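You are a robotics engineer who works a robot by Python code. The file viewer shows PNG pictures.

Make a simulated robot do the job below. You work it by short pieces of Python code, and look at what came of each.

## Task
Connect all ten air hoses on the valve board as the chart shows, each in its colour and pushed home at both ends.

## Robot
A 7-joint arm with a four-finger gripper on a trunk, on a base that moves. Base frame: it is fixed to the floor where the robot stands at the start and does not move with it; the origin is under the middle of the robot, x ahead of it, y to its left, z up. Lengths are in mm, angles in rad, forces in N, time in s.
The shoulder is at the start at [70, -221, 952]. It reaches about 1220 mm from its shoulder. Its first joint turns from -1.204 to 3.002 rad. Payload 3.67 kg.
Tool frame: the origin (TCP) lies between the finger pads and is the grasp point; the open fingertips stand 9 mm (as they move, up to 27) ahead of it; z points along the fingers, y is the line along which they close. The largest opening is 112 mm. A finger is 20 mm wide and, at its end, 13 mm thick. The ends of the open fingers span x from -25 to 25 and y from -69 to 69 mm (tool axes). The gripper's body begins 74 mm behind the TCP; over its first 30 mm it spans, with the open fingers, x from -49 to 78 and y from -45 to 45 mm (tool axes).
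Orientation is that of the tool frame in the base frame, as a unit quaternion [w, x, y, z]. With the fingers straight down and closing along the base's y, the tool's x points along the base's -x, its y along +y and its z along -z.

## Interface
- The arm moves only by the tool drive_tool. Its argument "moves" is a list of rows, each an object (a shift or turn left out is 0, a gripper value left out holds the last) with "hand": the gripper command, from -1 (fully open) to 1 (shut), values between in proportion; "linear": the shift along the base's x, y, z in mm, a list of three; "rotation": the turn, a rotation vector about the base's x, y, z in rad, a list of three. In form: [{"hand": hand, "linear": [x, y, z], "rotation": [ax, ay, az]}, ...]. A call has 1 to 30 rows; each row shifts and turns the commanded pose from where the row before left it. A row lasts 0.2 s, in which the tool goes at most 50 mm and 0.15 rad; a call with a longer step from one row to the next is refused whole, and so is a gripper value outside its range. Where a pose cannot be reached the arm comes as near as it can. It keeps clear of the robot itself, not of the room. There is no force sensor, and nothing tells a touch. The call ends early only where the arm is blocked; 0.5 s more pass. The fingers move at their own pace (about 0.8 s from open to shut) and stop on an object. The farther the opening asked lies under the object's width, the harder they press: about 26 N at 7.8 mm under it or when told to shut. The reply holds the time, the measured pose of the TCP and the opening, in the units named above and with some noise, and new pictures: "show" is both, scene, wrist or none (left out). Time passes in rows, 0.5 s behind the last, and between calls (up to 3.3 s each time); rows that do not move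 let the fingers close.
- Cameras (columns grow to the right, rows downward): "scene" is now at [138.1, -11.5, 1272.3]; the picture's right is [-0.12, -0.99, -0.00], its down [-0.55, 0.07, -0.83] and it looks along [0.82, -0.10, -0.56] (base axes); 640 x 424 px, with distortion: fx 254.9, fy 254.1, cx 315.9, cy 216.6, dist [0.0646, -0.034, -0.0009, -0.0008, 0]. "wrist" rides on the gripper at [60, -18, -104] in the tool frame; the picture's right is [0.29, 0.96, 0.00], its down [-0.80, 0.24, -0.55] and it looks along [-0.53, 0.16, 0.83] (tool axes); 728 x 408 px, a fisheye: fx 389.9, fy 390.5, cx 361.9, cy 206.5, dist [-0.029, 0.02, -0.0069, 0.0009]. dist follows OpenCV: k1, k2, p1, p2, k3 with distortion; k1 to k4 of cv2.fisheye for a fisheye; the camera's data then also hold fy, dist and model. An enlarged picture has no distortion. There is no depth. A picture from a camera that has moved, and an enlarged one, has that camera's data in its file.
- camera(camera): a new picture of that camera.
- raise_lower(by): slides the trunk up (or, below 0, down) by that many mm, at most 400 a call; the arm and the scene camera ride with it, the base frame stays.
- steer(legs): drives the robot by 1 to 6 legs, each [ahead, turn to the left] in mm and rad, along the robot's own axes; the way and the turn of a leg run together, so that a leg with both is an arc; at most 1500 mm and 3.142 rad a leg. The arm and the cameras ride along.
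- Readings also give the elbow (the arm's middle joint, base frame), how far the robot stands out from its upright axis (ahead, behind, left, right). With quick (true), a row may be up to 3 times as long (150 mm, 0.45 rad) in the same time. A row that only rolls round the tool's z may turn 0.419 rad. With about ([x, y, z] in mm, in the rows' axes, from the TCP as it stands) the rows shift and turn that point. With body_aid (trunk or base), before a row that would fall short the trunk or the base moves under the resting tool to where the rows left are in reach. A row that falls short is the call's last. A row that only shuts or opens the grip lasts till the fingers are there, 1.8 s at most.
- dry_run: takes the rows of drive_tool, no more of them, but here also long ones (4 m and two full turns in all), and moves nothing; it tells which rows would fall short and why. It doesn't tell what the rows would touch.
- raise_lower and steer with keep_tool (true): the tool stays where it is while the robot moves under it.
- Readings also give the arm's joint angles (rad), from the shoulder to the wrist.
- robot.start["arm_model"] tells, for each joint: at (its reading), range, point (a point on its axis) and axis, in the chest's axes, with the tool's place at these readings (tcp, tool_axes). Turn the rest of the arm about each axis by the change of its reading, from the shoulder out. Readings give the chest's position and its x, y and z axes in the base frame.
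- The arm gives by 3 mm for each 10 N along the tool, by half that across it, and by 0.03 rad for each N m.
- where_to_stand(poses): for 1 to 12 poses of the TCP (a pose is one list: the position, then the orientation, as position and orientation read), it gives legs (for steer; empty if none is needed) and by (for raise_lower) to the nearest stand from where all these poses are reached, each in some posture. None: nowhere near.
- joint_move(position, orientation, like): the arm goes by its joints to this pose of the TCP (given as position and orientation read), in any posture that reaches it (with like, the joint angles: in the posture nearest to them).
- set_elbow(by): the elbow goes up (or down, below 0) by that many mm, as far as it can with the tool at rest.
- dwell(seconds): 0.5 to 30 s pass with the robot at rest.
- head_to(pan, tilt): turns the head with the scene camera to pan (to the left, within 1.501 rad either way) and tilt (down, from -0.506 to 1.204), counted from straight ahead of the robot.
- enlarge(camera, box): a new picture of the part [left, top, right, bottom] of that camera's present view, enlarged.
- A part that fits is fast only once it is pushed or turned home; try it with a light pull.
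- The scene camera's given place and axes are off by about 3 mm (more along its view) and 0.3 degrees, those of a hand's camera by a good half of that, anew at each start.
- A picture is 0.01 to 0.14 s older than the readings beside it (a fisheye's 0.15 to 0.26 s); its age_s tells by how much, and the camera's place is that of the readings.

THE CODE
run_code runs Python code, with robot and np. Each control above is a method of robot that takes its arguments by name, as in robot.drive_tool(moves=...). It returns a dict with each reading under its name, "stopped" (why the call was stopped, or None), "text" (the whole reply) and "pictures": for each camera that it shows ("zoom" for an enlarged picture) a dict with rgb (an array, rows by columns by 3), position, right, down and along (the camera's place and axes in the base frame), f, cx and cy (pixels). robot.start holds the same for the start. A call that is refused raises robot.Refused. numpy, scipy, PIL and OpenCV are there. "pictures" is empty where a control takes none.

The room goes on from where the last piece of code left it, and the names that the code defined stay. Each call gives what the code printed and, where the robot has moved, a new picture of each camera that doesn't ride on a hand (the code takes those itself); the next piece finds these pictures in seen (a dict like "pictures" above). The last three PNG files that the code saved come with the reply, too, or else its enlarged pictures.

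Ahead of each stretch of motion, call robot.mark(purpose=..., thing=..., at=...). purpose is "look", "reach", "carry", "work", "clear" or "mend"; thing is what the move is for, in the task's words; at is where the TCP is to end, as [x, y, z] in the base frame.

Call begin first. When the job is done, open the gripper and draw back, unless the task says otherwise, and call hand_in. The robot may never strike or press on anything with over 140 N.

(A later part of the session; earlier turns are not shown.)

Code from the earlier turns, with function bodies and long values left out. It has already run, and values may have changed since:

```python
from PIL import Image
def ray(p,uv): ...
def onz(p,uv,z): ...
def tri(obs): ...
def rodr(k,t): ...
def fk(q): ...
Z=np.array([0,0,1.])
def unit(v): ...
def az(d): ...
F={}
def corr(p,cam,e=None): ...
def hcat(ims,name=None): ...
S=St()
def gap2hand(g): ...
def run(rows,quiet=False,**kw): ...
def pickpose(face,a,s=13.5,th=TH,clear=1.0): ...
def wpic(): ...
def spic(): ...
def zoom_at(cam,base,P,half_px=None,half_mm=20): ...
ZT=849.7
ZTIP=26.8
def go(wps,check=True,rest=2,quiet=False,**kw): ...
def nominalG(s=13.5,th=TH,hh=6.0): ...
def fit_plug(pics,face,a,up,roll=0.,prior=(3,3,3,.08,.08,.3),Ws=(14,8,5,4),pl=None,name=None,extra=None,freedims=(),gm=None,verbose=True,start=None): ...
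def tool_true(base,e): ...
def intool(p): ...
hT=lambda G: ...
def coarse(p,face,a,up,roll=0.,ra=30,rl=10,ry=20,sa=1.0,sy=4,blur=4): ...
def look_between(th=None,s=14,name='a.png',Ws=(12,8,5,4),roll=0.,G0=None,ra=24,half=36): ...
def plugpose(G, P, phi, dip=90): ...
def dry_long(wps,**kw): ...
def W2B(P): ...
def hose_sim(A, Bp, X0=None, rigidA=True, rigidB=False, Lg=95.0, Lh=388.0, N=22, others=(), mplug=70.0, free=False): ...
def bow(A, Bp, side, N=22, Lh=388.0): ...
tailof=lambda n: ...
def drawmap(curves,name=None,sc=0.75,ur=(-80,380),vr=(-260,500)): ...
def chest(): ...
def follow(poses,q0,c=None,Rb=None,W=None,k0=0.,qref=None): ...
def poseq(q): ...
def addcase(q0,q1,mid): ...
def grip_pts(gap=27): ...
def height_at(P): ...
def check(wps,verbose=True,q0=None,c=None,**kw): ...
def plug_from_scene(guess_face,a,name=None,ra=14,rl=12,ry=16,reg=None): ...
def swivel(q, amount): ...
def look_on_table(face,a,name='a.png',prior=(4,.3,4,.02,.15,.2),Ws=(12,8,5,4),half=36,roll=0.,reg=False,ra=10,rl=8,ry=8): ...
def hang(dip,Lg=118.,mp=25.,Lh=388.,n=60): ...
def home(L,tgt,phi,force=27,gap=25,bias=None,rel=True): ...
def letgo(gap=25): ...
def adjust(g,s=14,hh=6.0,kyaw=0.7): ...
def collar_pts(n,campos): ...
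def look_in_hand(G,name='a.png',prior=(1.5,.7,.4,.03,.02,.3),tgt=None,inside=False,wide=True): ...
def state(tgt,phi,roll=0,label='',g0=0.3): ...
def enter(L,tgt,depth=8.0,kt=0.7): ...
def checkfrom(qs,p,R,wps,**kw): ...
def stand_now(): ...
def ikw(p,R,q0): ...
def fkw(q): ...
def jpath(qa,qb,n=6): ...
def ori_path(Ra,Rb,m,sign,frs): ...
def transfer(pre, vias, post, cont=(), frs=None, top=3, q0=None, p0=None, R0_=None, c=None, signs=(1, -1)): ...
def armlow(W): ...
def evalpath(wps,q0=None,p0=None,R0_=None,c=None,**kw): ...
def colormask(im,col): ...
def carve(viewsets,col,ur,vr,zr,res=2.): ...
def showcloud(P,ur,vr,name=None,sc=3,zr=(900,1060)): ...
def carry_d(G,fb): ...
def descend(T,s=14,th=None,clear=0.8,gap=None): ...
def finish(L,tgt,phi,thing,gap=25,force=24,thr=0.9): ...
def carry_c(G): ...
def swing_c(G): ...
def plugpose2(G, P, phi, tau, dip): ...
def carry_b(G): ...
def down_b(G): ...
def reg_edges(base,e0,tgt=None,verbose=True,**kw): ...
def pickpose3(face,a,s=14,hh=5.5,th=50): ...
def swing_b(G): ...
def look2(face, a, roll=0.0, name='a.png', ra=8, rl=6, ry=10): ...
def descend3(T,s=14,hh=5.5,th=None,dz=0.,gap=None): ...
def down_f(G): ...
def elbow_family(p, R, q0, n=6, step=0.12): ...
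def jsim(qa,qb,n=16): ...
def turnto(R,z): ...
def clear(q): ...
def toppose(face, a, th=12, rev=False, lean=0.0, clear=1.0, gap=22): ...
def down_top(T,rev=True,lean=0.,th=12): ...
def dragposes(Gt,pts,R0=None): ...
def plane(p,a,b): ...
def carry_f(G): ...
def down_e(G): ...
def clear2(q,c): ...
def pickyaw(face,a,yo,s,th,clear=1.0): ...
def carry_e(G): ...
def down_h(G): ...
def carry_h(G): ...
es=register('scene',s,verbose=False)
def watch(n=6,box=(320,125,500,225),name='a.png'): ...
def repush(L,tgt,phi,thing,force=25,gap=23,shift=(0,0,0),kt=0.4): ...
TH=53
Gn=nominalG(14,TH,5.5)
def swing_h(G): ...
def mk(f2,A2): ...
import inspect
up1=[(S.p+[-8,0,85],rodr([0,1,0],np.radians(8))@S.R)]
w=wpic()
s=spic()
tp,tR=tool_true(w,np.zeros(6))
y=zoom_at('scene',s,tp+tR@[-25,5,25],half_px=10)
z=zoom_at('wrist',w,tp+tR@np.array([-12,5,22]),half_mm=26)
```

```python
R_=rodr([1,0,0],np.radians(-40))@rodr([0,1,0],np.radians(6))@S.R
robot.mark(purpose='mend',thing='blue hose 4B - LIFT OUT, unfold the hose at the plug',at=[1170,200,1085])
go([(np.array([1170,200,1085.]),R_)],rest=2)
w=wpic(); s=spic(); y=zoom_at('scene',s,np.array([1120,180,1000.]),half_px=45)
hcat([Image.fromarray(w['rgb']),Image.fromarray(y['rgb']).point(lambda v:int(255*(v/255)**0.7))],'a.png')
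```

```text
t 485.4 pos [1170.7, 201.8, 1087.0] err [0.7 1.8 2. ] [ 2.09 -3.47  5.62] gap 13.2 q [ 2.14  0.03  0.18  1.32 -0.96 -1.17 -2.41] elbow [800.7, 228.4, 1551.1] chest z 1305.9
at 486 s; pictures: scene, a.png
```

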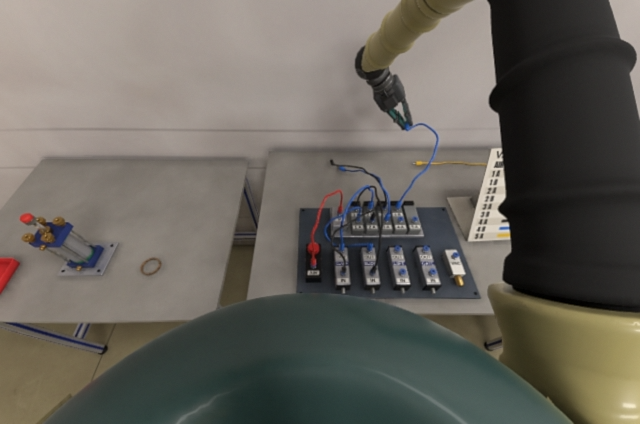

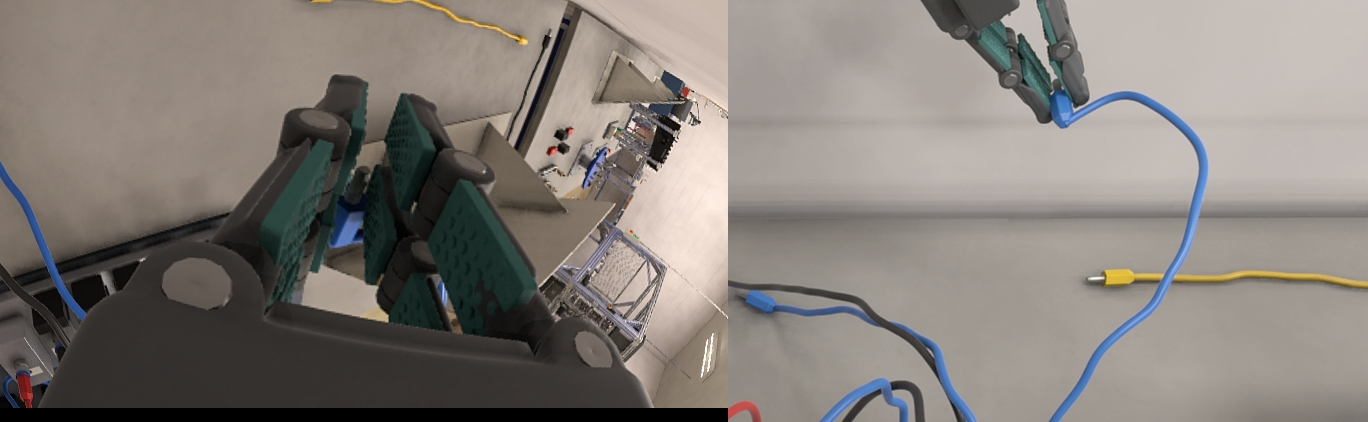

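```python
tp,tR=tool_true(w,np.zeros(6)); s=spic()
y=zoom_at('scene',s,tp+tR@[-25,5,35],half_px=12); z=zoom_at('wrist',w,tp+tR@np.array([-22,5,30]),half_mm=40)
hcat([Image.fromarray(y['rgb']).point(lambda v:int(255*(v/255)**0.7)),Image.fromarray(z['rgb']).point(lambda v:int(255*(v/255)**0.6))],'a.png'); print(y['position'],y['along'])
```

```text
[ 373.3  415.7 1596.6] [ 0.58  0.06 -0.81]
at 486 s; pictures: a.png
```

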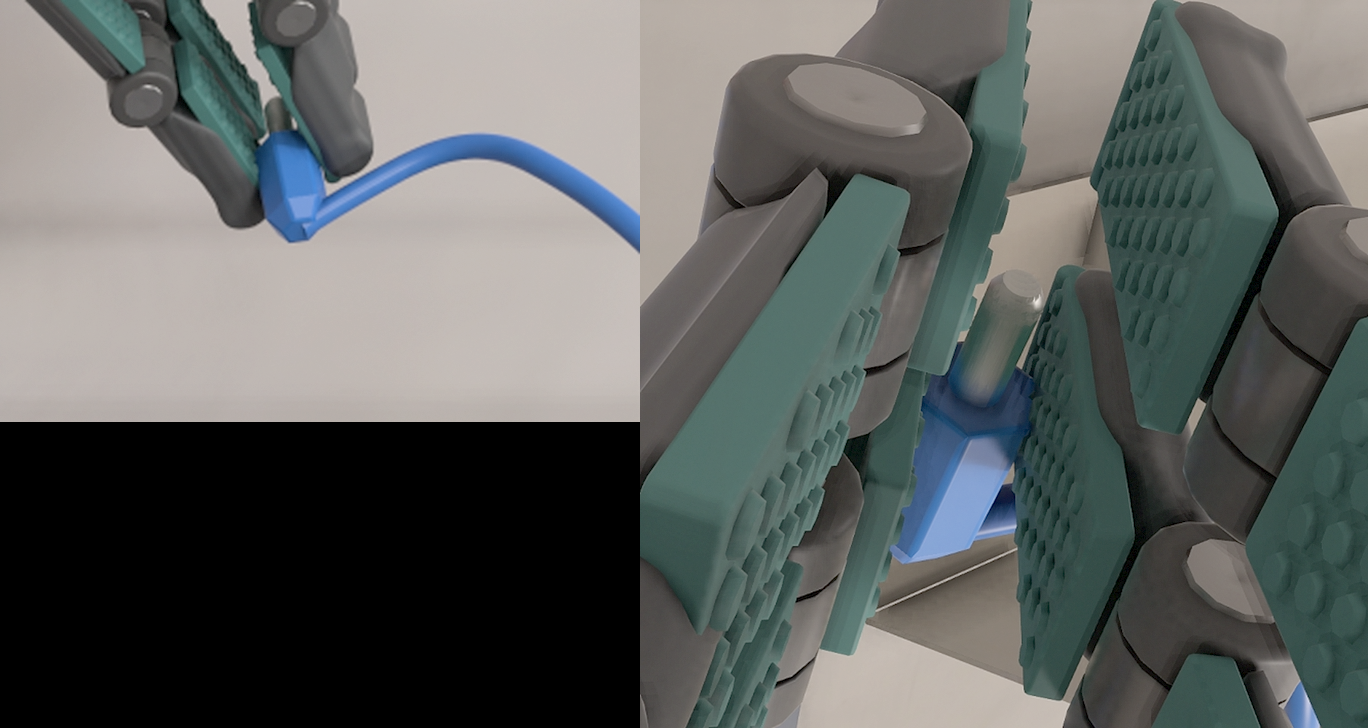

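```python
f2=np.array([1224,200,856.2]); A2=12
dn=[toppose(f2+[-3,0,0],az(A2),th=16,rev=False,clear=50),toppose(f2,az(A2),th=16,rev=False,clear=4.5)]
print(W2B(dn[-1][0]+dn[-1][1]@[78,45,-74]),W2B(dn[-1][0]+dn[-1][1]@[78,-45,-74]),evalpath(dn)[2])
robot.mark(purpose='carry',thing='blue hose 4B - LIFT OUT, lay the loose plug pointing away',at=dn[-1][0].tolist())
go(dn,rest=1)
w=wpic(); s=spic(); y=zoom_at('scene',s,np.array([1150,180,885.]),half_px=28)
hcat([Image.fromarray(w['rgb']),Image.fromarray(y['rgb']).point(lambda v:int(255*(v/255)**0.7))],'a.png')
```

```text
[584.59 -12.27 979.49] [576.09  77.33 979.49] {'rows': 9, 'miss': 0.1, 'chart': 131, 'low': 175, 'mar': 0.25, 'dq': 0.11, 'elbow': [831, 43, 1416]}
t 488.6 pos [1224.0, 199.8, 889.2] err [ 0.35 -0.13  2.35] [ 0.6  -1.07  3.01] gap 13.2 q [ 1.88  0.41  0.44  1.28 -0.95 -0.53 -2.76] elbow [832.1, 45.0, 1414.8] chest z 1305.9
at 489 s; pictures: scene, a.png
```

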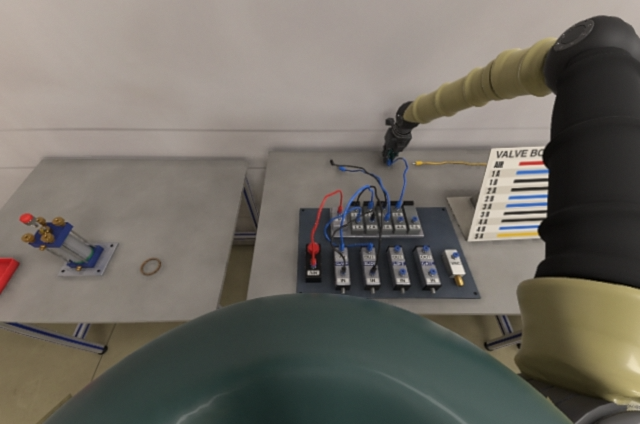

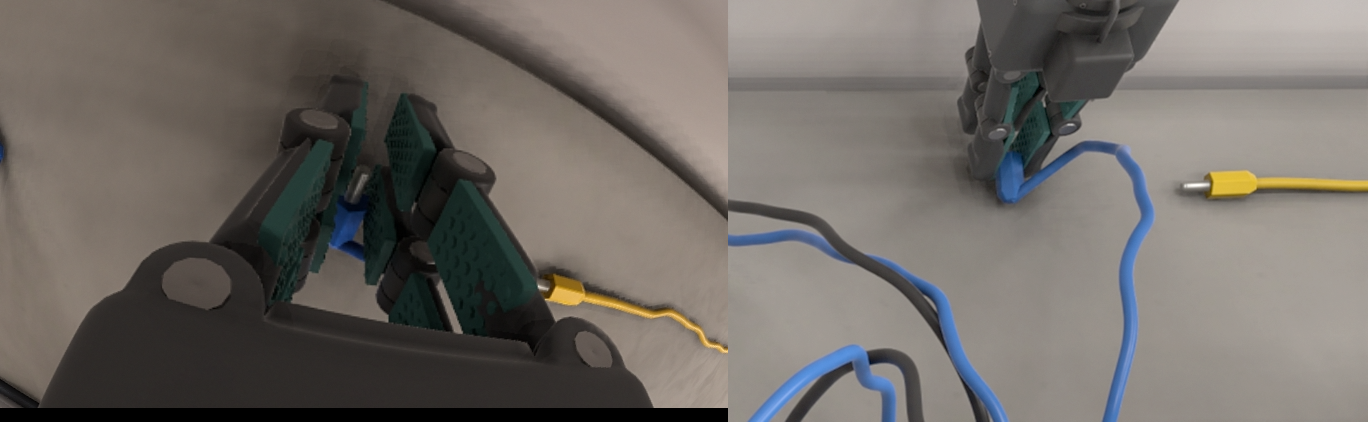

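```python
tp,tR=tool_true(w,np.zeros(6))
y=zoom_at('scene',s,tp+tR@[-40,15,10],half_px=12); z=zoom_at('wrist',w,tp+tR@np.array([-35,5,20]),half_mm=26)
Image.fromarray(y['rgb']).point(lambda v:int(255*(v/255)**0.7)).save('a.png'); Image.fromarray(z['rgb']).point(lambda v:int(255*(v/255)**0.6)).save('b.png')
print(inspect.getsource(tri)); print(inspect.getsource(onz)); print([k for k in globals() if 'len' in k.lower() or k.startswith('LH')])
```

```text
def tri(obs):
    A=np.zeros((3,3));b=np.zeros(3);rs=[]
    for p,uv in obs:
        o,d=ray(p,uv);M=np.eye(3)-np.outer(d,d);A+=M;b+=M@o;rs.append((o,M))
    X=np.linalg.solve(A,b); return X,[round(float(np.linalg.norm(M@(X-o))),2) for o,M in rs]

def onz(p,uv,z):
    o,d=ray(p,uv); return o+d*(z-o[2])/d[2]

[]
at 489 s; pictures: a.png, b.png
```

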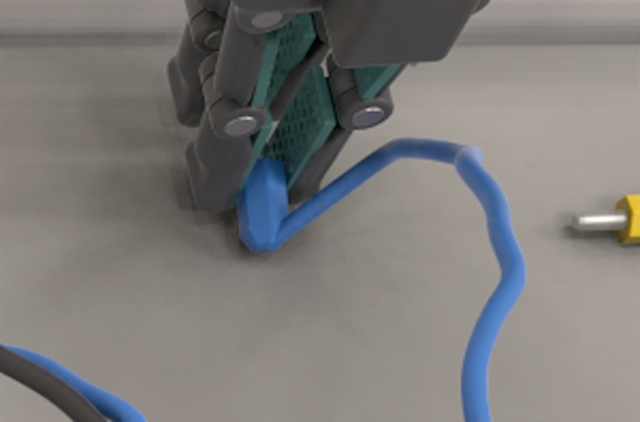

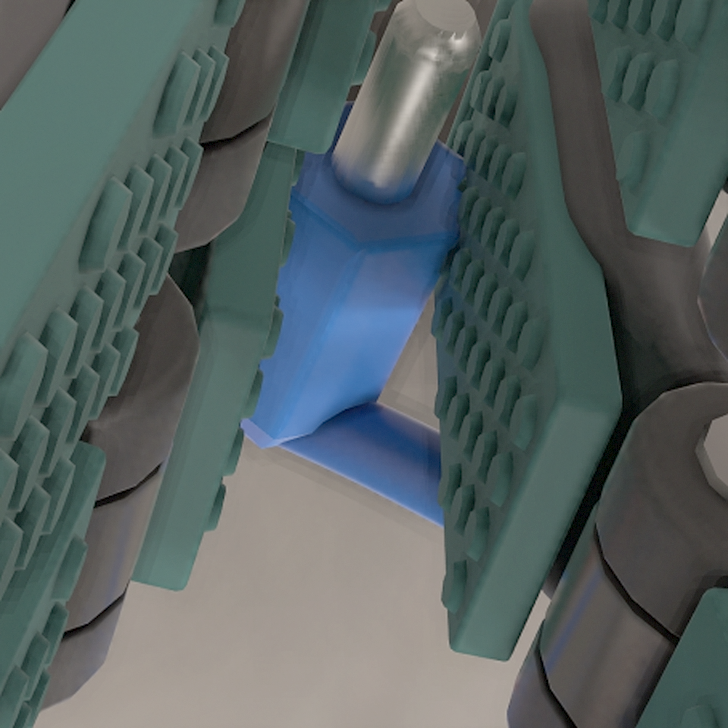

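```python
cy=corr(y,'s',es); cz=corr(z,'w',np.zeros(6))
def plane(p,u1,u2):
    o,d1=ray(p,u1); _,d2=ray(p,u2); return unit(np.cross(d1,d2))
n1=plane(cy,(280,233),(385,155)); n2=plane(cz,(330,423),(440,478)); d=unit(np.cross(n1,n2)); d=d*np.sign(d[2]) 
print(d,np.degrees(np.arctan2(d[1],d[0])),np.degrees(np.arcsin(d[2])))
tail=onz(cy,(265,243),854); print('tail',tail)
o,r=ray(cy,(395,149)); # end of first straight bit
A=np.c_[d,-r]; t=np.linalg.lstsq(A,o-tail,rcond=None)[0]; print(t,tail+d*t[0])
for px in ((468,157),(512,275),(475,400)):
    print(px,[onz(cy,px,zz).round() for zz in (880,920,960,1000)])
```

```text
[ 0.23 -0.68  0.69] -71.28238622196274 43.75198687594412
tail [1192.97  194.02  854.  ]
[  45.72 1123.79] [1203.57  162.74  885.62]
(468, 157) [array([1208.,  139.,  880.]), array([1162.,  154.,  920.]), array([1115.,  169.,  960.]), array([1068.,  185., 1000.])]
(512, 275) [array([1158.,  131.,  880.]), array([1115.,  147.,  920.]), array([1071.,  162.,  960.]), array([1027.,  178., 1000.])]
(475, 400) [array([1106.,  146.,  880.]), array([1065.,  161.,  920.]), array([1024.,  176.,  960.]), array([ 983.,  191., 1000.])]
at 489 s; pictures: none, as the robot has not moved
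```

```python
def mk2(tl,A2,th=TH):
    a2=az(A2); fn=np.array([*tl,856.2])+a2*35.4; f2=np.array([*tl,856.2])+a2*27
    f0=np.array([1224,200,856.2])
    turn=[(S.p+[-3,-8,22],S.R),toppose(f0*.5+fn*.5+[-8,0,0],az((372+A2)/2),th=16,rev=False,clear=32),toppose(fn-a2*2,a2,th=16,rev=False,clear=18),toppose(fn,a2,th=16,rev=False,clear=3.0)]
    pit=[pickpose(f2,a2,s=14,th=34,clear=6),pickpose(f2,a2,s=14,th=th)]
    sw=[plugpose(Gn,*x) for x in [(f2+[-8,8,45],A2,8),((1130,110,990),A2-5,40),((1010,205,1080),300,70),((860,200,1070),282,86),((785,203,990),277,90),(F['LIFT OUT']+[0,0,24],276.5,90)]]
    return turn,pit,sw
print(TH,Gn,S.last["joints allow a turn about the tool's z of"])
for tl,A2 in (((1185,-10),320),((1190,0),325),((1195,10),330),((1190,-10),330),((1200,20),335)):
    t_,p_,s_=mk2(tl,A2)
    c1,q1,i1=evalpath(t_); c2,q2,i2=evalpath(p_,q1[-1],*t_[-1]); c3,q3,i3=evalpath(s_,q2[-1],*p_[-1])
    print(tl,A2,'chord',np.linalg.norm(np.array([*tl,854])-[924,195,947]).round()); print('  ',i1); print('  ',i2,q2[-1]); print('  ',i3,q3[-1]); print('  ',dry_long(t_+p_+s_))
```

```text
53 {'face': array([-12.18,   0.  ,  34.67]), 'a': array([0.6, 0. , 0.8])} [6.283, -0.349]
(1185, -10) 320 chord 345.0
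   {'rows': 9, 'miss': 0.1, 'chart': 46, 'low': 174, 'mar': 0.24, 'dq': 0.12, 'elbow': [816, 10, 1430]}
   {'rows': 7, 'miss': 9.1, 'chart': 44, 'low': 7, 'mar': 0.0, 'dq': 0.27, 'elbow': [812, 416, 1283]} [ 1.56 -0.4  -0.99  1.53 -0.36  0.26 -1.41]
   {'rows': 18, 'miss': 0.1, 'chart': 71, 'low': 35, 'mar': 0.02, 'dq': 0.28, 'elbow': [619, -199, 1514]} [ 2.41  0.93  0.02  2.25 -0.38 -0.36 -1.77]
   (33, 2, 'every row is in reach')
(1190, 0) 325 chord 343.0
   {'rows': 9, 'miss': 0.1, 'chart': 48, 'low': 174, 'mar': 0.24, 'dq': 0.11, 'elbow': [816, 8, 1426]}
   {'rows': 7, 'miss': 3.6, 'chart': 47, 'low': 8, 'mar': 0.0, 'dq': 0.29, 'elbow': [812, 416, 1289]} [ 1.58 -0.4  -0.97  1.54 -0.29  0.34 -1.54]
   {'rows': 19, 'miss': 0.1, 'chart': 70, 'low': 35, 'mar': 0.03, 'dq': 0.26, 'elbow': [619, -200, 1514]} [ 2.41  0.93  0.02  2.25 -0.39 -0.36 -1.76]
   (33, 2, 'every row is in reach')
(1195, 10) 330 chord 341.0
   {'rows': 8, 'miss': 0.1, 'chart': 51, 'low': 174, 'mar': 0.24, 'dq': 0.11, 'elbow': [816, 6, 1422]}
   {'rows': 7, 'miss': 0.1, 'chart': 49, 'low': 11, 'mar': 0.01, 'dq': 0.3, 'elbow': [815, 411, 1300]} [ 1.6  -0.39 -0.93  1.55 -0.25  0.41 -1.68]
   {'rows': 19, 'miss': 0.1, 'chart': 68, 'low': 38, 'mar': 0.04, 'dq': 0.27, 'elbow': [619, -200, 1514]} [ 2.41  0.93  0.02  2.25 -0.39 -0.36 -1.76]
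   (32, 2, 'every row is in reach')
(1190, -10) 330 chord 348.0
   {'rows': 8, 'miss': 0.1, 'chart': 43, 'low': 174, 'mar': 0.24, 'dq': 0.11, 'elbow': [811, -7, 1422]}
   {'rows': 7, 'miss': 0.1, 'chart': 37, 'low': -13, 'mar': 0.05, 'dq': 0.3, 'elbow': [822, 395, 1305]} [ 1.61 -0.35 -0.91  1.55 -0.24  0.43 -1.72]
   {'rows': 19, 'miss': 0.1, 'chart': 49, 'low': 39, 'mar': 0.08, 'dq': 0.28, 'elbow': [620, -199, 1515]} [ 2.41  0.93  0.02  2.25 -0.38 -0.36 -1.77]
   (32, 2, 'every row is in reach')
(1200, 20) 335 chord 340.0
   {'rows': 8, 'miss': 0.1, 'chart': 53, 'low': 158, 'mar': 0.24, 'dq': 0.1, 'elbow': [817, 4, 1417]}
   {'rows': 7, 'miss': 0.1, 'chart': 52, 'low': 16, 'mar': 0.04, 'dq': 0.31, 'elbow': [821, 397, 1317]} [ 1.64 -0.36 -0.87  1.55 -0.23  0.47 -1.82]
   {'rows': 19, 'miss': 0.1, 'chart': 66, 'low': 43, 'mar': 0.07, 'dq': 0.3, 'elbow': [620, -199, 1515]} [ 2.41  0.93  0.02  2.25 -0.38 -0.36 -1.77]
   (32, 2, 'every row is in reach')
at 489 s; pictures: scene
```

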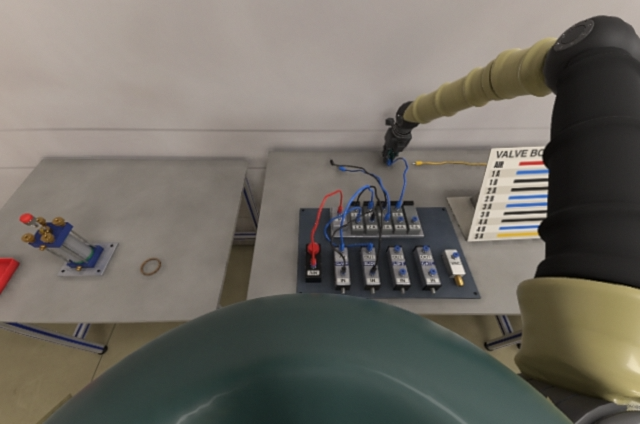

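```python
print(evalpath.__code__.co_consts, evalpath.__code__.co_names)
y=zoom_at('scene',s,np.array([1200,-10,853.]),half_px=45); cy=corr(y,'s',es); im=y['rgb'].astype(int)
m=(im[...,0]>150)&(im[...,1]>110)&(im[...,2]<70)
for c in range(100,640,40):
    r=np.nonzero(m[:,c])[0]
    if len(r): print(c,onz(cy,(c,r.mean()),853).round())
Image.fromarray(y['rgb']).save('a.png')
```

```text
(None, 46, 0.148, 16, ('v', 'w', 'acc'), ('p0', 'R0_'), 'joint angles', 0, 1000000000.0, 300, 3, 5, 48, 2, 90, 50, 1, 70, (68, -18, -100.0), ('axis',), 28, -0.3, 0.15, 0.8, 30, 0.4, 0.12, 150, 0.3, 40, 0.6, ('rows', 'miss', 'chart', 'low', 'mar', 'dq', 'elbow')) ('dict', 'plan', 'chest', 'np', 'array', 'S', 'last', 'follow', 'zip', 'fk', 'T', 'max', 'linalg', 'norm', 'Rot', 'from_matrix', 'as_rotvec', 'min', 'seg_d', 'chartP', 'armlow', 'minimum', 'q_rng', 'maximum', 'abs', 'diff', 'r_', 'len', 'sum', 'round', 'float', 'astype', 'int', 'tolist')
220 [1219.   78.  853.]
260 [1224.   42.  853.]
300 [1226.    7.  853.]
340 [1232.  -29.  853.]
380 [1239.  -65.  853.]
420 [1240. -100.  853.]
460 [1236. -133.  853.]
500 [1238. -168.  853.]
at 489 s; pictures: a.png
```

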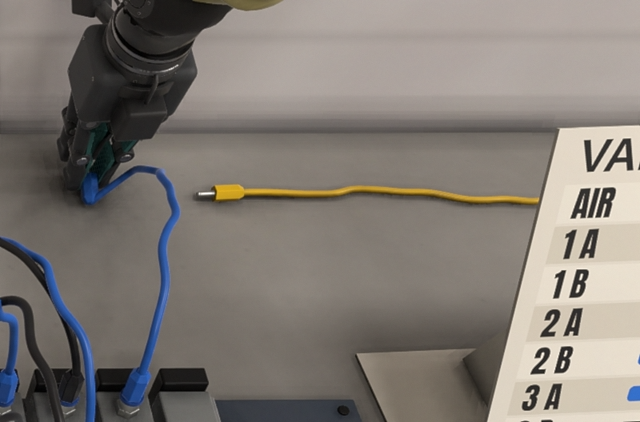

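```python
for tl,A2 in (((1180,-10),326),((1182,-20),324),((1183,0),328)):
    t_,p_,s_=mk2(tl,A2)
    c1,q1,i1=evalpath(t_); c2,q2,i2=evalpath(p_,q1[-1],*t_[-1]); c3,q3,i3=evalpath(s_,q2[-1],*p_[-1])
    print(tl,A2,'chord',np.linalg.norm(np.array([*tl,854])-[924,195,947]).round()); print('  ',i1); print('  ',i2,q2[-1]); print('  ',i3,q3[-1])
    c_,Rb=chest(); x,Rq,pts,_=fk(q2[-1]); print((pts@Rb.T+c_).round()[[3,5]])
```

```text
(1180, -10) 326 chord 341.0
   {'rows': 9, 'miss': 0.1, 'chart': 41, 'low': 174, 'mar': 0.24, 'dq': 0.11, 'elbow': [811, -1, 1432]}
   {'rows': 7, 'miss': 0.1, 'chart': 36, 'low': -15, 'mar': 0.01, 'dq': 0.28, 'elbow': [815, 412, 1294]} [ 1.59 -0.39 -0.96  1.57 -0.26  0.38 -1.61]
   {'rows': 19, 'miss': 0.1, 'chart': 55, 'low': 10, 'mar': 0.04, 'dq': 0.26, 'elbow': [620, -199, 1515]} [ 2.41  0.93  0.02  2.25 -0.38 -0.36 -1.77]
[[ 815.  412. 1294.]
 [1039.   85. 1020.]]
(1182, -20) 324 chord 348.0
   {'rows': 9, 'miss': 0.1, 'chart': 41, 'low': 174, 'mar': 0.24, 'dq': 0.11, 'elbow': [811, -4, 1429]}
   {'rows': 7, 'miss': 0.1, 'chart': 34, 'low': -16, 'mar': 0.02, 'dq': 0.28, 'elbow': [816, 408, 1289]} [ 1.58 -0.38 -0.97  1.55 -0.28  0.35 -1.56]
   {'rows': 19, 'miss': 0.1, 'chart': 52, 'low': 35, 'mar': 0.05, 'dq': 0.26, 'elbow': [619, -199, 1515]} [ 2.41  0.93  0.02  2.25 -0.38 -0.36 -1.77]
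[[ 816.  408. 1289.]
 [1044.   80. 1020.]]
(1183, 0) 328 chord 337.0
   {'rows': 8, 'miss': 0.1, 'chart': 44, 'low': 174, 'mar': 0.24, 'dq': 0.12, 'elbow': [813, 2, 1431]}
   {'rows': 7, 'miss': 0.1, 'chart': 41, 'low': -14, 'mar': 0.01, 'dq': 0.29, 'elbow': [814, 413, 1298]} [ 1.6  -0.39 -0.94  1.57 -0.24  0.4  -1.65]
   {'rows': 19, 'miss': 0.1, 'chart': 60, 'low': 11, 'mar': 0.04, 'dq': 0.27, 'elbow': [619, -199, 1515]} [ 2.41  0.93  0.02  2.25 -0.38 -0.36 -1.77]
[[ 814.  413. 1298.]
 [1038.   90. 1020.]]
at 489 s; pictures: none, as the robot has not moved
```

```python
t_,p_,s_=mk2((1183,-12),326)
robot.mark(purpose='carry',thing='blue hose 4B - LIFT OUT, lay the loose plug with the hose straight behind it',at=t_[-1][0].tolist())
go(t_,rest=1)
w=wpic(); s=spic(); y=zoom_at('scene',s,np.array([1100,50,900.]),half_px=40)
hcat([Image.fromarray(w['rgb']),Image.fromarray(y['rgb']).point(lambda v:int(255*(v/255)**0.7))],'a.png')
```

```text
t 491.0 pos [1210.4, -31.5, 886.2] err [-1.65  0.1   0.85] [-4.73  1.64  2.27] gap 13.2 q [ 1.92  0.49  0.17  1.22 -0.83 -0.55 -2.21] elbow [809.7, -2.3, 1432.8] chest z 1306.8
at 491 s; pictures: scene, a.png
```

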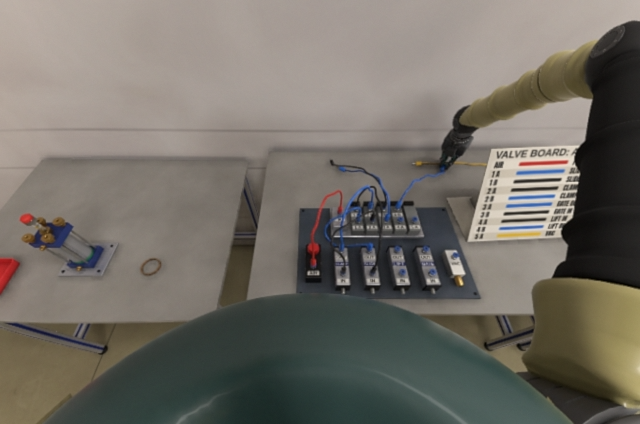

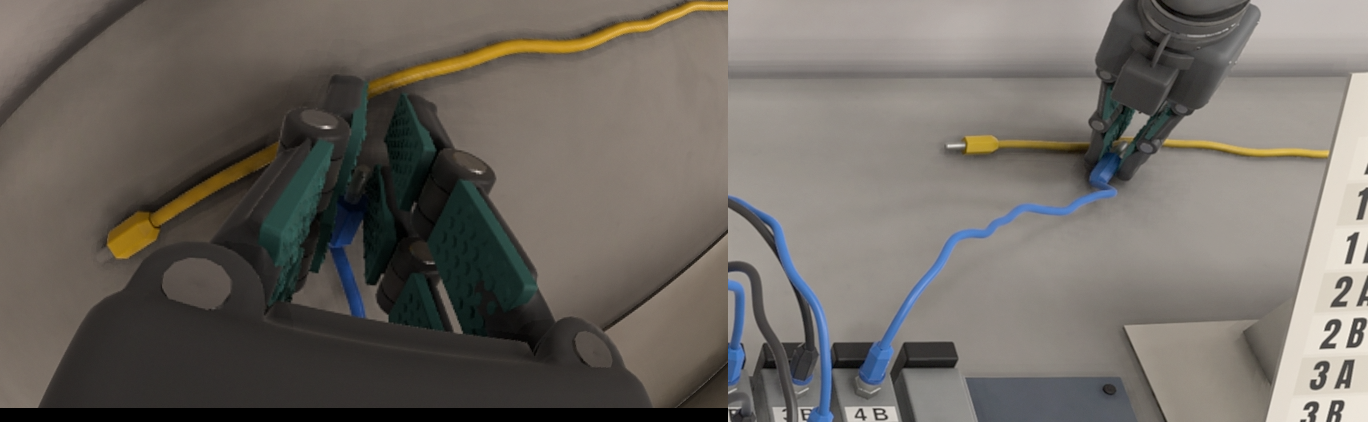

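```python
robot.mark(purpose='reach',thing='blue hose 4B - LIFT OUT, take the plug with a slanted grip',at=p_[-1][0].tolist())
run([{'hand':gap2hand(19)},{'hand':gap2hand(27)},{}])
a2=az(326); fE=np.array([1183,-12,856.2])+a2*27
T=look_on_table(fE,a2,ra=14,rl=7,ry=16,half=40)
s=spic(); y=zoom_at('scene',s,np.array([1170,-5,870.]),half_px=16); Image.fromarray(y['rgb']).save('b.png')
```

```text
t 492.4 pos [1211.6, -30.0, 886.2] err [-0.45  1.6   0.85] [-2.83  1.06  2.54] gap 26.1 q [ 1.92  0.49  0.17  1.22 -0.83 -0.55 -2.21] elbow [812.8, -3.3, 1433.2] chest z 1306.7
fit n 80 inl 60 x [-0.28 -0.01 -0.4 ] [-0.66  0.98  2.36] {} sd [0.1  0.28 0.11] [0.7  0.41]
face [1207.45  -36.05  856.08] az -35.0 dip 0.7 tool-cmd [-1.55  0.71  0.27] [-3.07  2.87  3.87]
at 492 s; pictures: scene, a.png, b.png
```

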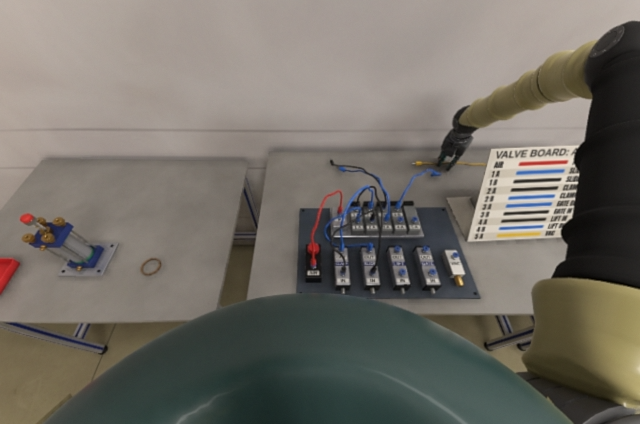

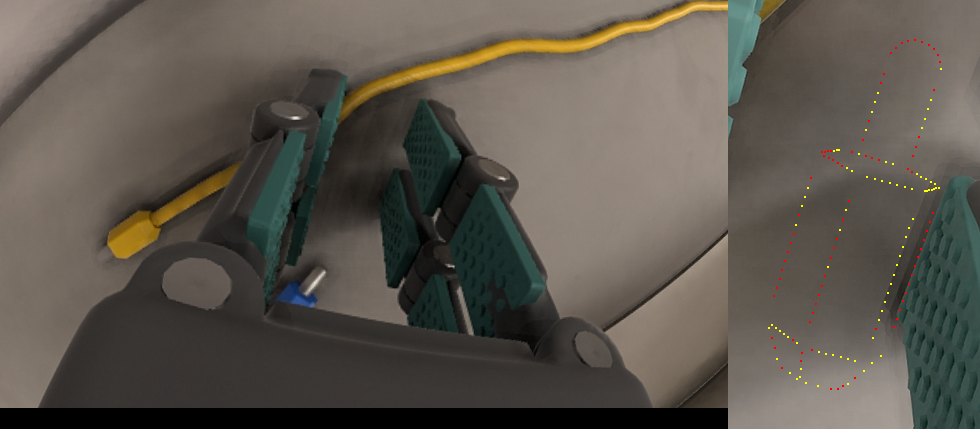

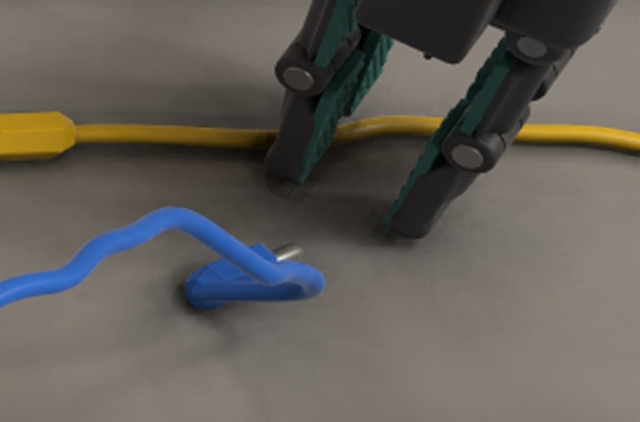

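```python
w=wpic(); s=spic(); y=zoom_at('scene',s,np.array([1155,0,870.]),half_px=14); cy=corr(y,'s',es)
z=zoom_at('wrist',w,np.array([1170,0,858.]),half_mm=40); cz=corr(z,'w',np.zeros(6))
Image.fromarray(y['rgb']).point(lambda v:int(255*(v/255)**0.8)).resize((1280,844)).save('a.png'); Image.fromarray(z['rgb']).save('b.png')
```

```text
at 492 s; pictures: a.png, b.png
```

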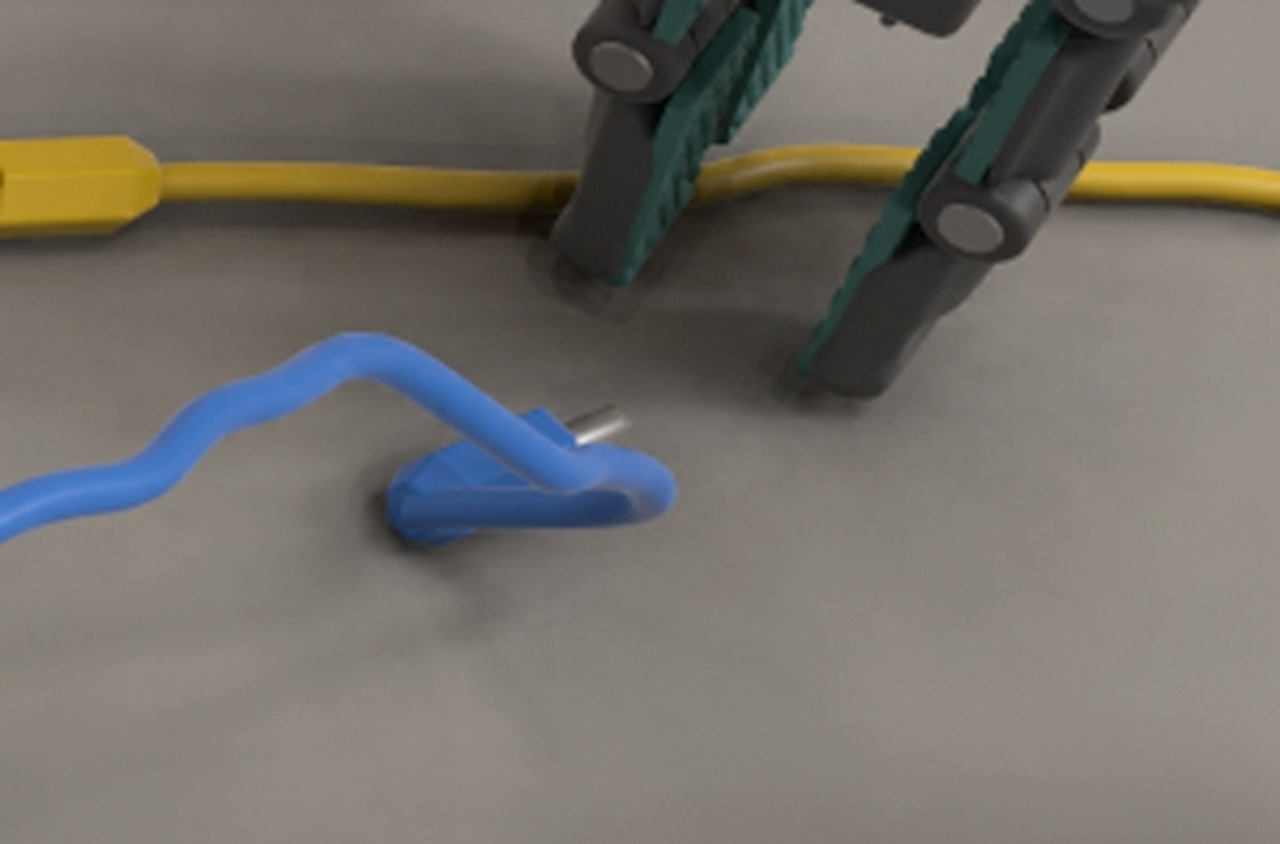

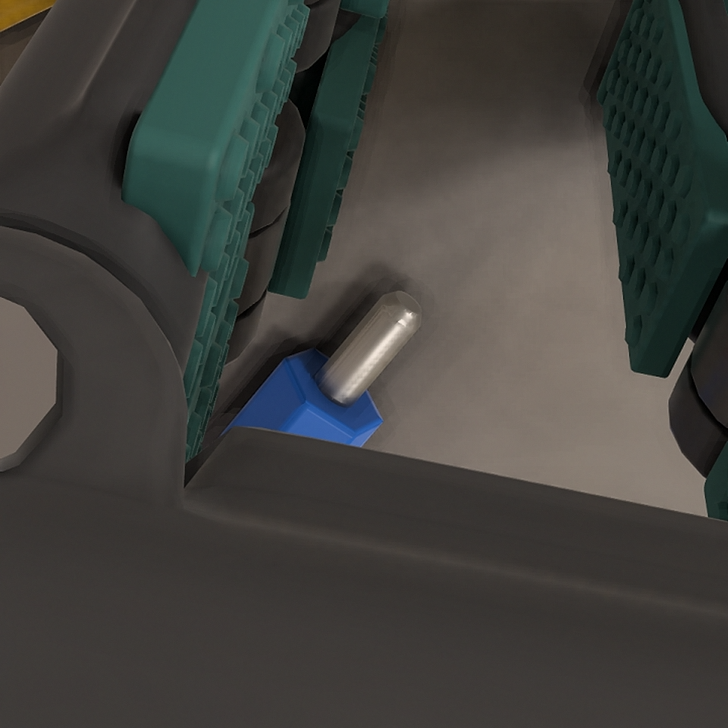

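```python
ptip,_=tri([(cy,(622/2,415/2)),(cz,(408,303))]); print(ptip,_)
pf=onz(cz,(340,392),856.2); pt=onz(cz,(408,305),856.2); print(pf,pt,np.degrees(np.arctan2(*(pt-pf)[1::-1])), onz(cy,(410/2,510/2),856))
aH=unit((pf-onz(cy,(410/2,510/2),856))*[1,1,0]+(pt-pf)*[1,1,0]); print(np.degrees(np.arctan2(aH[1],aH[0])))
pp,Rp=toppose(pf,aH,th=14,rev=False); w_=[(S.p+[-5,4,30],S.R),(pp+aH*6+[0,0,48],Rp)]
print(evalpath(w_+[(pp,Rp)])[2])
```

```text
[1172.78   -3.42  856.91] [0.23, 0.23]
[1163.7     8.32  856.2 ] [1172.08   -3.41  856.2 ] -54.48976813250825 [1150.41   30.63  856.  ]
-57.521333422841046
{'rows': 7, 'miss': 0.1, 'chart': 50, 'low': 173, 'mar': 0.77, 'dq': 0.14, 'elbow': [822, 56, 1463]}
at 492 s; pictures: none, as the robot has not moved
```

```python
robot.mark(purpose='reach',thing='blue hose 4B - LIFT OUT, loose plug',at=pp.tolist())
go(w_,v=30)
T=look_on_table(pf,aH,ra=8,rl=6,ry=12,half=45)
s=spic(); y=zoom_at('scene',s,np.array([1150,10,885.]),half_px=18); cy=corr(y,'s',es); Image.fromarray(y['rgb']).save('b.png')
```

```text
t 494.3 pos [1167.1, 1.5, 931.7] err [-0.24 -1.11  0.95] [-1.02  0.43  3.52] gap 26.1 q [ 2.05  0.38  0.04  1.36 -0.71 -0.59 -1.8 ] elbow [804.0, 45.0, 1496.9] chest z 1306.7
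fit n 152 inl 138 x [-0.4   0.05  0.12] [-0.15 -0.82  3.02] {} sd [0.09 0.28 0.07] [0.59 0.26]
face [1164.24   10.32  856.22] az -56.7 dip 0.1 tool-cmd [-0.59 -0.21  1.71] [-0.13  1.44  5.68]
at 494 s; pictures: scene, a.png, b.png
```

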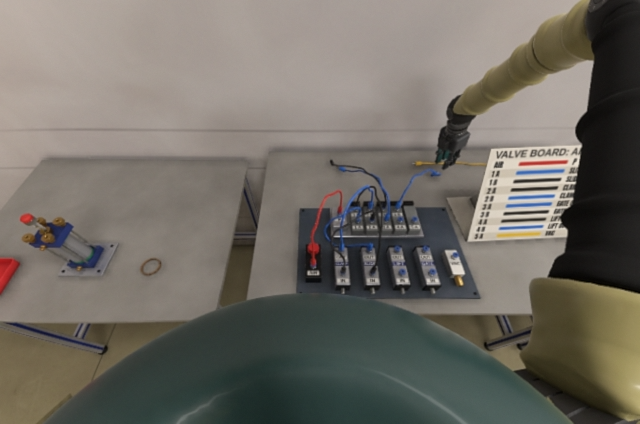

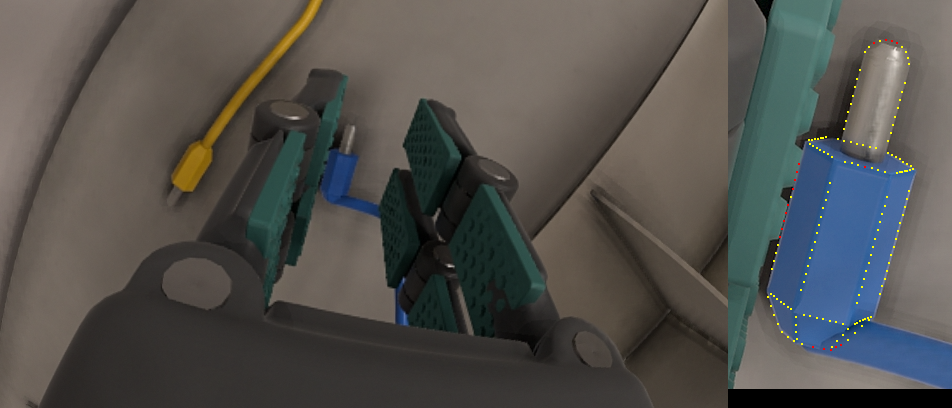

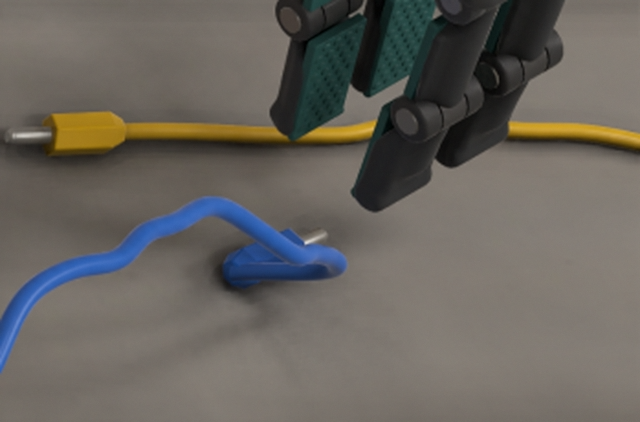

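```python
cw=corr(T['w'],'w',np.zeros(6))
n1=plane(cy,(245,269),(325,266)); n2=plane(cw,(340,200),(378,212)); d=unit(np.cross(n1,n2)); d=d*np.sign(d@np.cross(T['g']['a'],Z))
a=T['g']['a']; print(d,'fwd',d@a,'right',d@np.cross(a,Z),'up',d[2])
tail=onz(cw,(333,198),856.2); print((tail-T['g']['face'])@a)
o,r=ray(cy,(338,263)); A=np.c_[d,-r]; t=np.linalg.lstsq(A,o-tail,rcond=None)[0]; print(t,tail+d*t[0])
for px in ((305,255),(260,228),(215,205)):
    for pw in ((401,290),(401,320)):
        X,res=tri([(cy,px),(cw,pw)]); print(px,pw,X.round(),res,((X-tail)@np.c_[a,np.cross(a,Z),Z]).round())
```

```text
[-0.54 -0.54  0.64] fwd 0.15767556543537645 right 0.7475614485528953 up 0.6447982874313917
-24.778560193279773
[  39.7  1118.48] [1129.09    9.31  881.8 ]
(305, 255) (401, 290) [1111.   29.  903.] [2.09, 2.09] [-20.  34.  47.]
(305, 255) (401, 320) [1102.   35.  911.] [0.46, 0.46] [-30.  38.  55.]
(260, 228) (401, 290) [1116.   35.  905.] [10.09, 10.09] [-23.  27.  49.]
(260, 228) (401, 320) [1107.   41.  914.] [8.39, 8.39] [-32.  30.  57.]
(215, 205) (401, 290) [1120.   42.  907.] [17.88, 17.88] [-26.  19.  51.]
(215, 205) (401, 320) [1112.   48.  915.] [16.1, 16.1] [-36.  23.  59.]
at 494 s; pictures: none, as the robot has not moved
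```

```python
g=T['g']; pp,Rp=pickpose(g['face'],g['a'],s=12.5,th=10,clear=2.6); e=T['tp']-S.p; eR=T['tR']@S.R.T
S.hand=gap2hand(21)
go([(pp-e+g['a']*3+[0,0,18],eR.T@Rp),(pp-e,eR.T@Rp)],v=20,acc=7,rest=1)
w=wpic(); tp,tR=tool_true(w,np.zeros(6)); z=zoom_at('wrist',w,g['face']-g['a']*8,half_mm=36); hcat([Image.fromarray(w['rgb']),Image.fromarray(z['rgb']).resize((500,500))],'b.png')
g1=look_between(G0=nominalG(12.5,10,3.9),ra=6)
```

```text
t 495.9 pos [1168.0, 5.9, 882.4] err [-0.93  1.61  1.07] [-2.19 -0.52  1.65] gap 21.6 q [ 1.96  0.42  0.1   1.29 -0.68 -0.61 -1.86] elbow [814.9, 28.9, 1452.9] chest z 1306.7
fit n 153 inl 133 x [-0.44  0.3  -0.12] [-0.5   0.05 -0.25] {} sd [0.16 0.44 0.08] [0.5  0.21]
s 15.0  axis over C1 4.2  y 0.4  th 10.5  yaw 4.0  C2 under face 34.0  C1 z 850.8
at 496 s; pictures: scene, b.png, a.png
```

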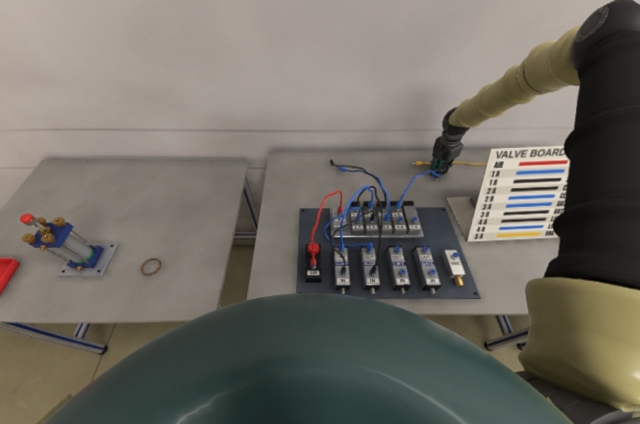

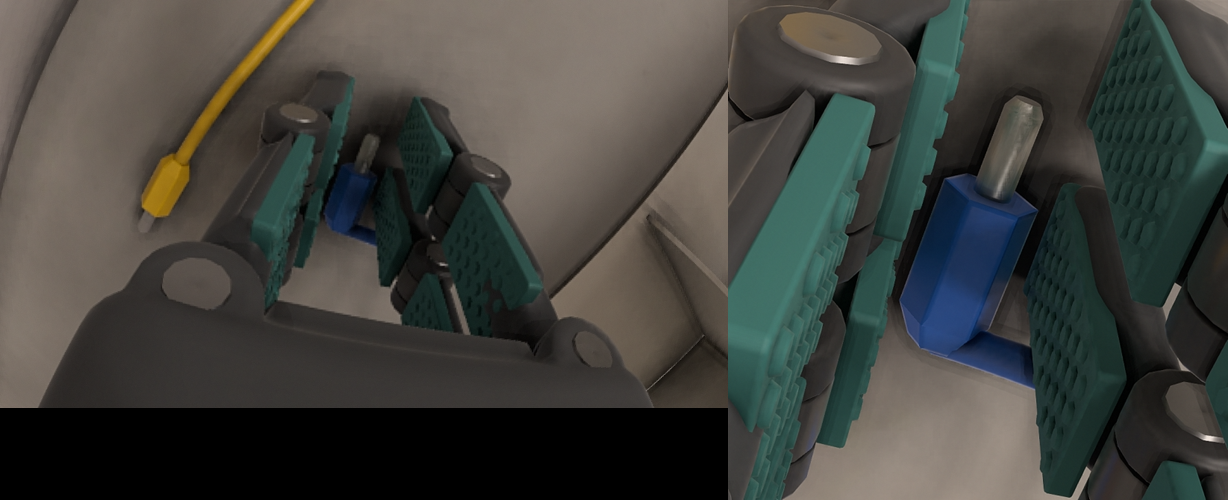

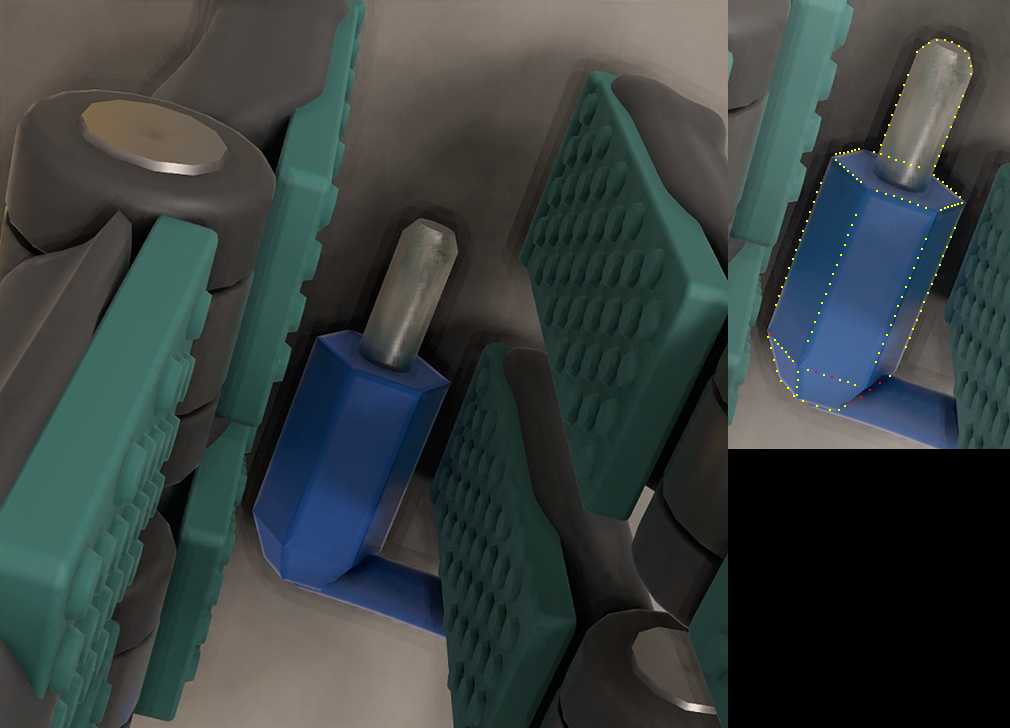

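```python
run([{'hand':gap2hand(12.0)},{}])
def held(G0,ro=0.,name='a.png',prior=(2.5,1.5,.5,.12,.03,.3),ra=4):
    w=wpic(); tp,tR=tool_true(w,np.zeros(6)); z=zoom_at('wrist',w,tp+tR@(G0['face']-G0['a']*3),half_mm=32); zt=intool(z)
    f,a=coarse(zt,G0['face'],G0['a'],hT(G0),ro,ra=ra,rl=1.5,ry=4,sa=.5,sy=2,blur=2.5)
    gg=fit_plug([zt],f,a,hT(G0),ro,name='',prior=prior,Ws=(10,6,4,4))
    d=gg['face']-np.array([-25,0,ZTIP]); gg['s']=d@gg['a']; gg['hh']=d@hT(gg); gg['tp']=tp; gg['tR']=tR
    print('s %.1f hh %.1f y %.1f th %.1f C2 under %.1f'%(gg['s'],gg['hh'],gg['face'][1],np.degrees(np.arctan2(gg['a'][2],gg['a'][0])),(np.array([25,0,ZTIP])-gg['face'])@gg['a']),'base face',tp+tR@gg['face'],'a',tR@gg['a'])
    if name: hcat([Image.fromarray(z['rgb']).resize((560,560))]+S.fitims+[Image.fromarray(w['rgb'])],name)
    return gg
G=held(nominalG(15,10.5,4.2))
```

```text
t 496.6 pos [1167.5, 5.9, 882.8] err [-1.43  1.61  1.47] [-2.19 -0.52  1.65] gap 14.9 q [ 1.96  0.42  0.1   1.29 -0.68 -0.61 -1.86] elbow [819.1, 28.9, 1454.1] chest z 1306.7
fit n 109 inl 92 x [ 0.14 -0.38 -0.42] [-0.3   1.41  4.2 ] {} sd [0.18 0.46 0.09] [0.55 0.22]
s 14.6 hh 3.8 y -0.2 th 10.8 C2 under 34.5 base face [1165.95   10.87  854.91] a [ 0.56 -0.83 -0.01]
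at 497 s; pictures: scene, a.png
```

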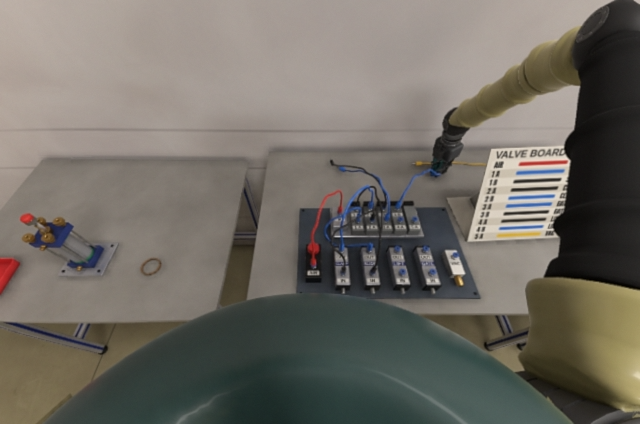

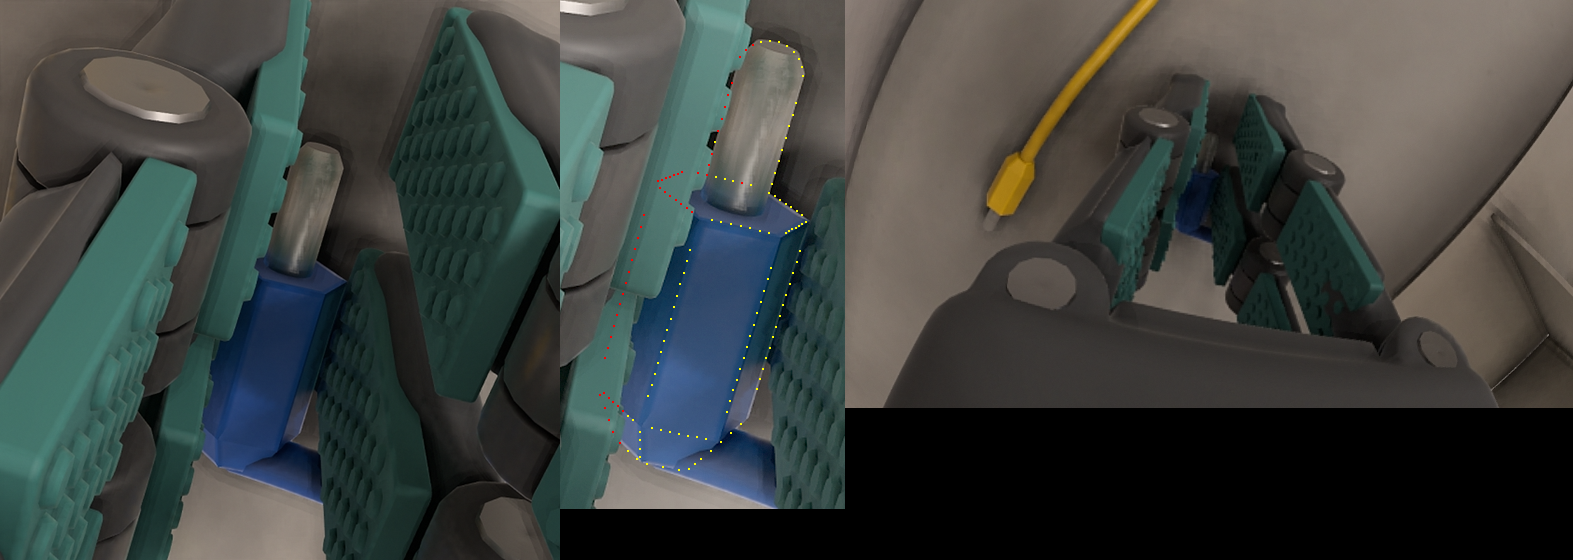

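```python
zc=(S.p+S.R@G['face'])[2]-6.5-ZT; print('cmd level offset',zc)
fP=np.array([1200,-14,856.2]); aP=az(328)
def piv(th,clear,s0=14.6): return pickpose(fP,aP,s=s0-4.8*np.radians(th-11),th=th,clear=clear+zc)
pv=[pickpose(fP*.5+np.array([1165,10,856])*.5,az(316),s=14.6,th=11,clear=6+zc),piv(12,2.9),piv(20,2.1),piv(28,1.4),piv(36,1.0)]
print(evalpath(pv+[piv(46,.7),piv(55,.8)])[2])
robot.mark(purpose='work',thing='blue hose 4B - LIFT OUT, tilt the grip on the plug',at=piv(55,.8)[0].tolist())
go(pv,v=25,w=0.08,acc=8,rest=2)
G=held(nominalG(12.6,34,5.3),prior=(2.5,1.5,.5,.2,.03,.3),ra=6)
```

```text
cmd level offset -1.9672288361258552
{'rows': 10, 'miss': 13.0, 'chart': 37, 'low': -24, 'mar': 0.0, 'dq': 0.33, 'elbow': [813, 416, 1282]}
t 499.7 pos [1192.4, -9.3, 886.6] err [-0.79  0.44  1.49] [4.51 3.26 3.45] gap 14.3 q [ 1.88 -0.05 -0.49  1.48 -0.91  0.13 -1.53] elbow [842.3, 254.6, 1437.9] chest z 1308.1
fit n 94 inl 78 x [ 0.11  0.32 -0.3 ] [0.13 0.63 6.95] {} sd [0.06 0.49 0.11] [0.83 0.29]
s 12.2 hh 5.6 y 0.6 th 33.9 C2 under 29.3 base face [1199.49  -11.54  855.22] a [ 0.86 -0.51  0.03]
at 500 s; pictures: scene, a.png
```

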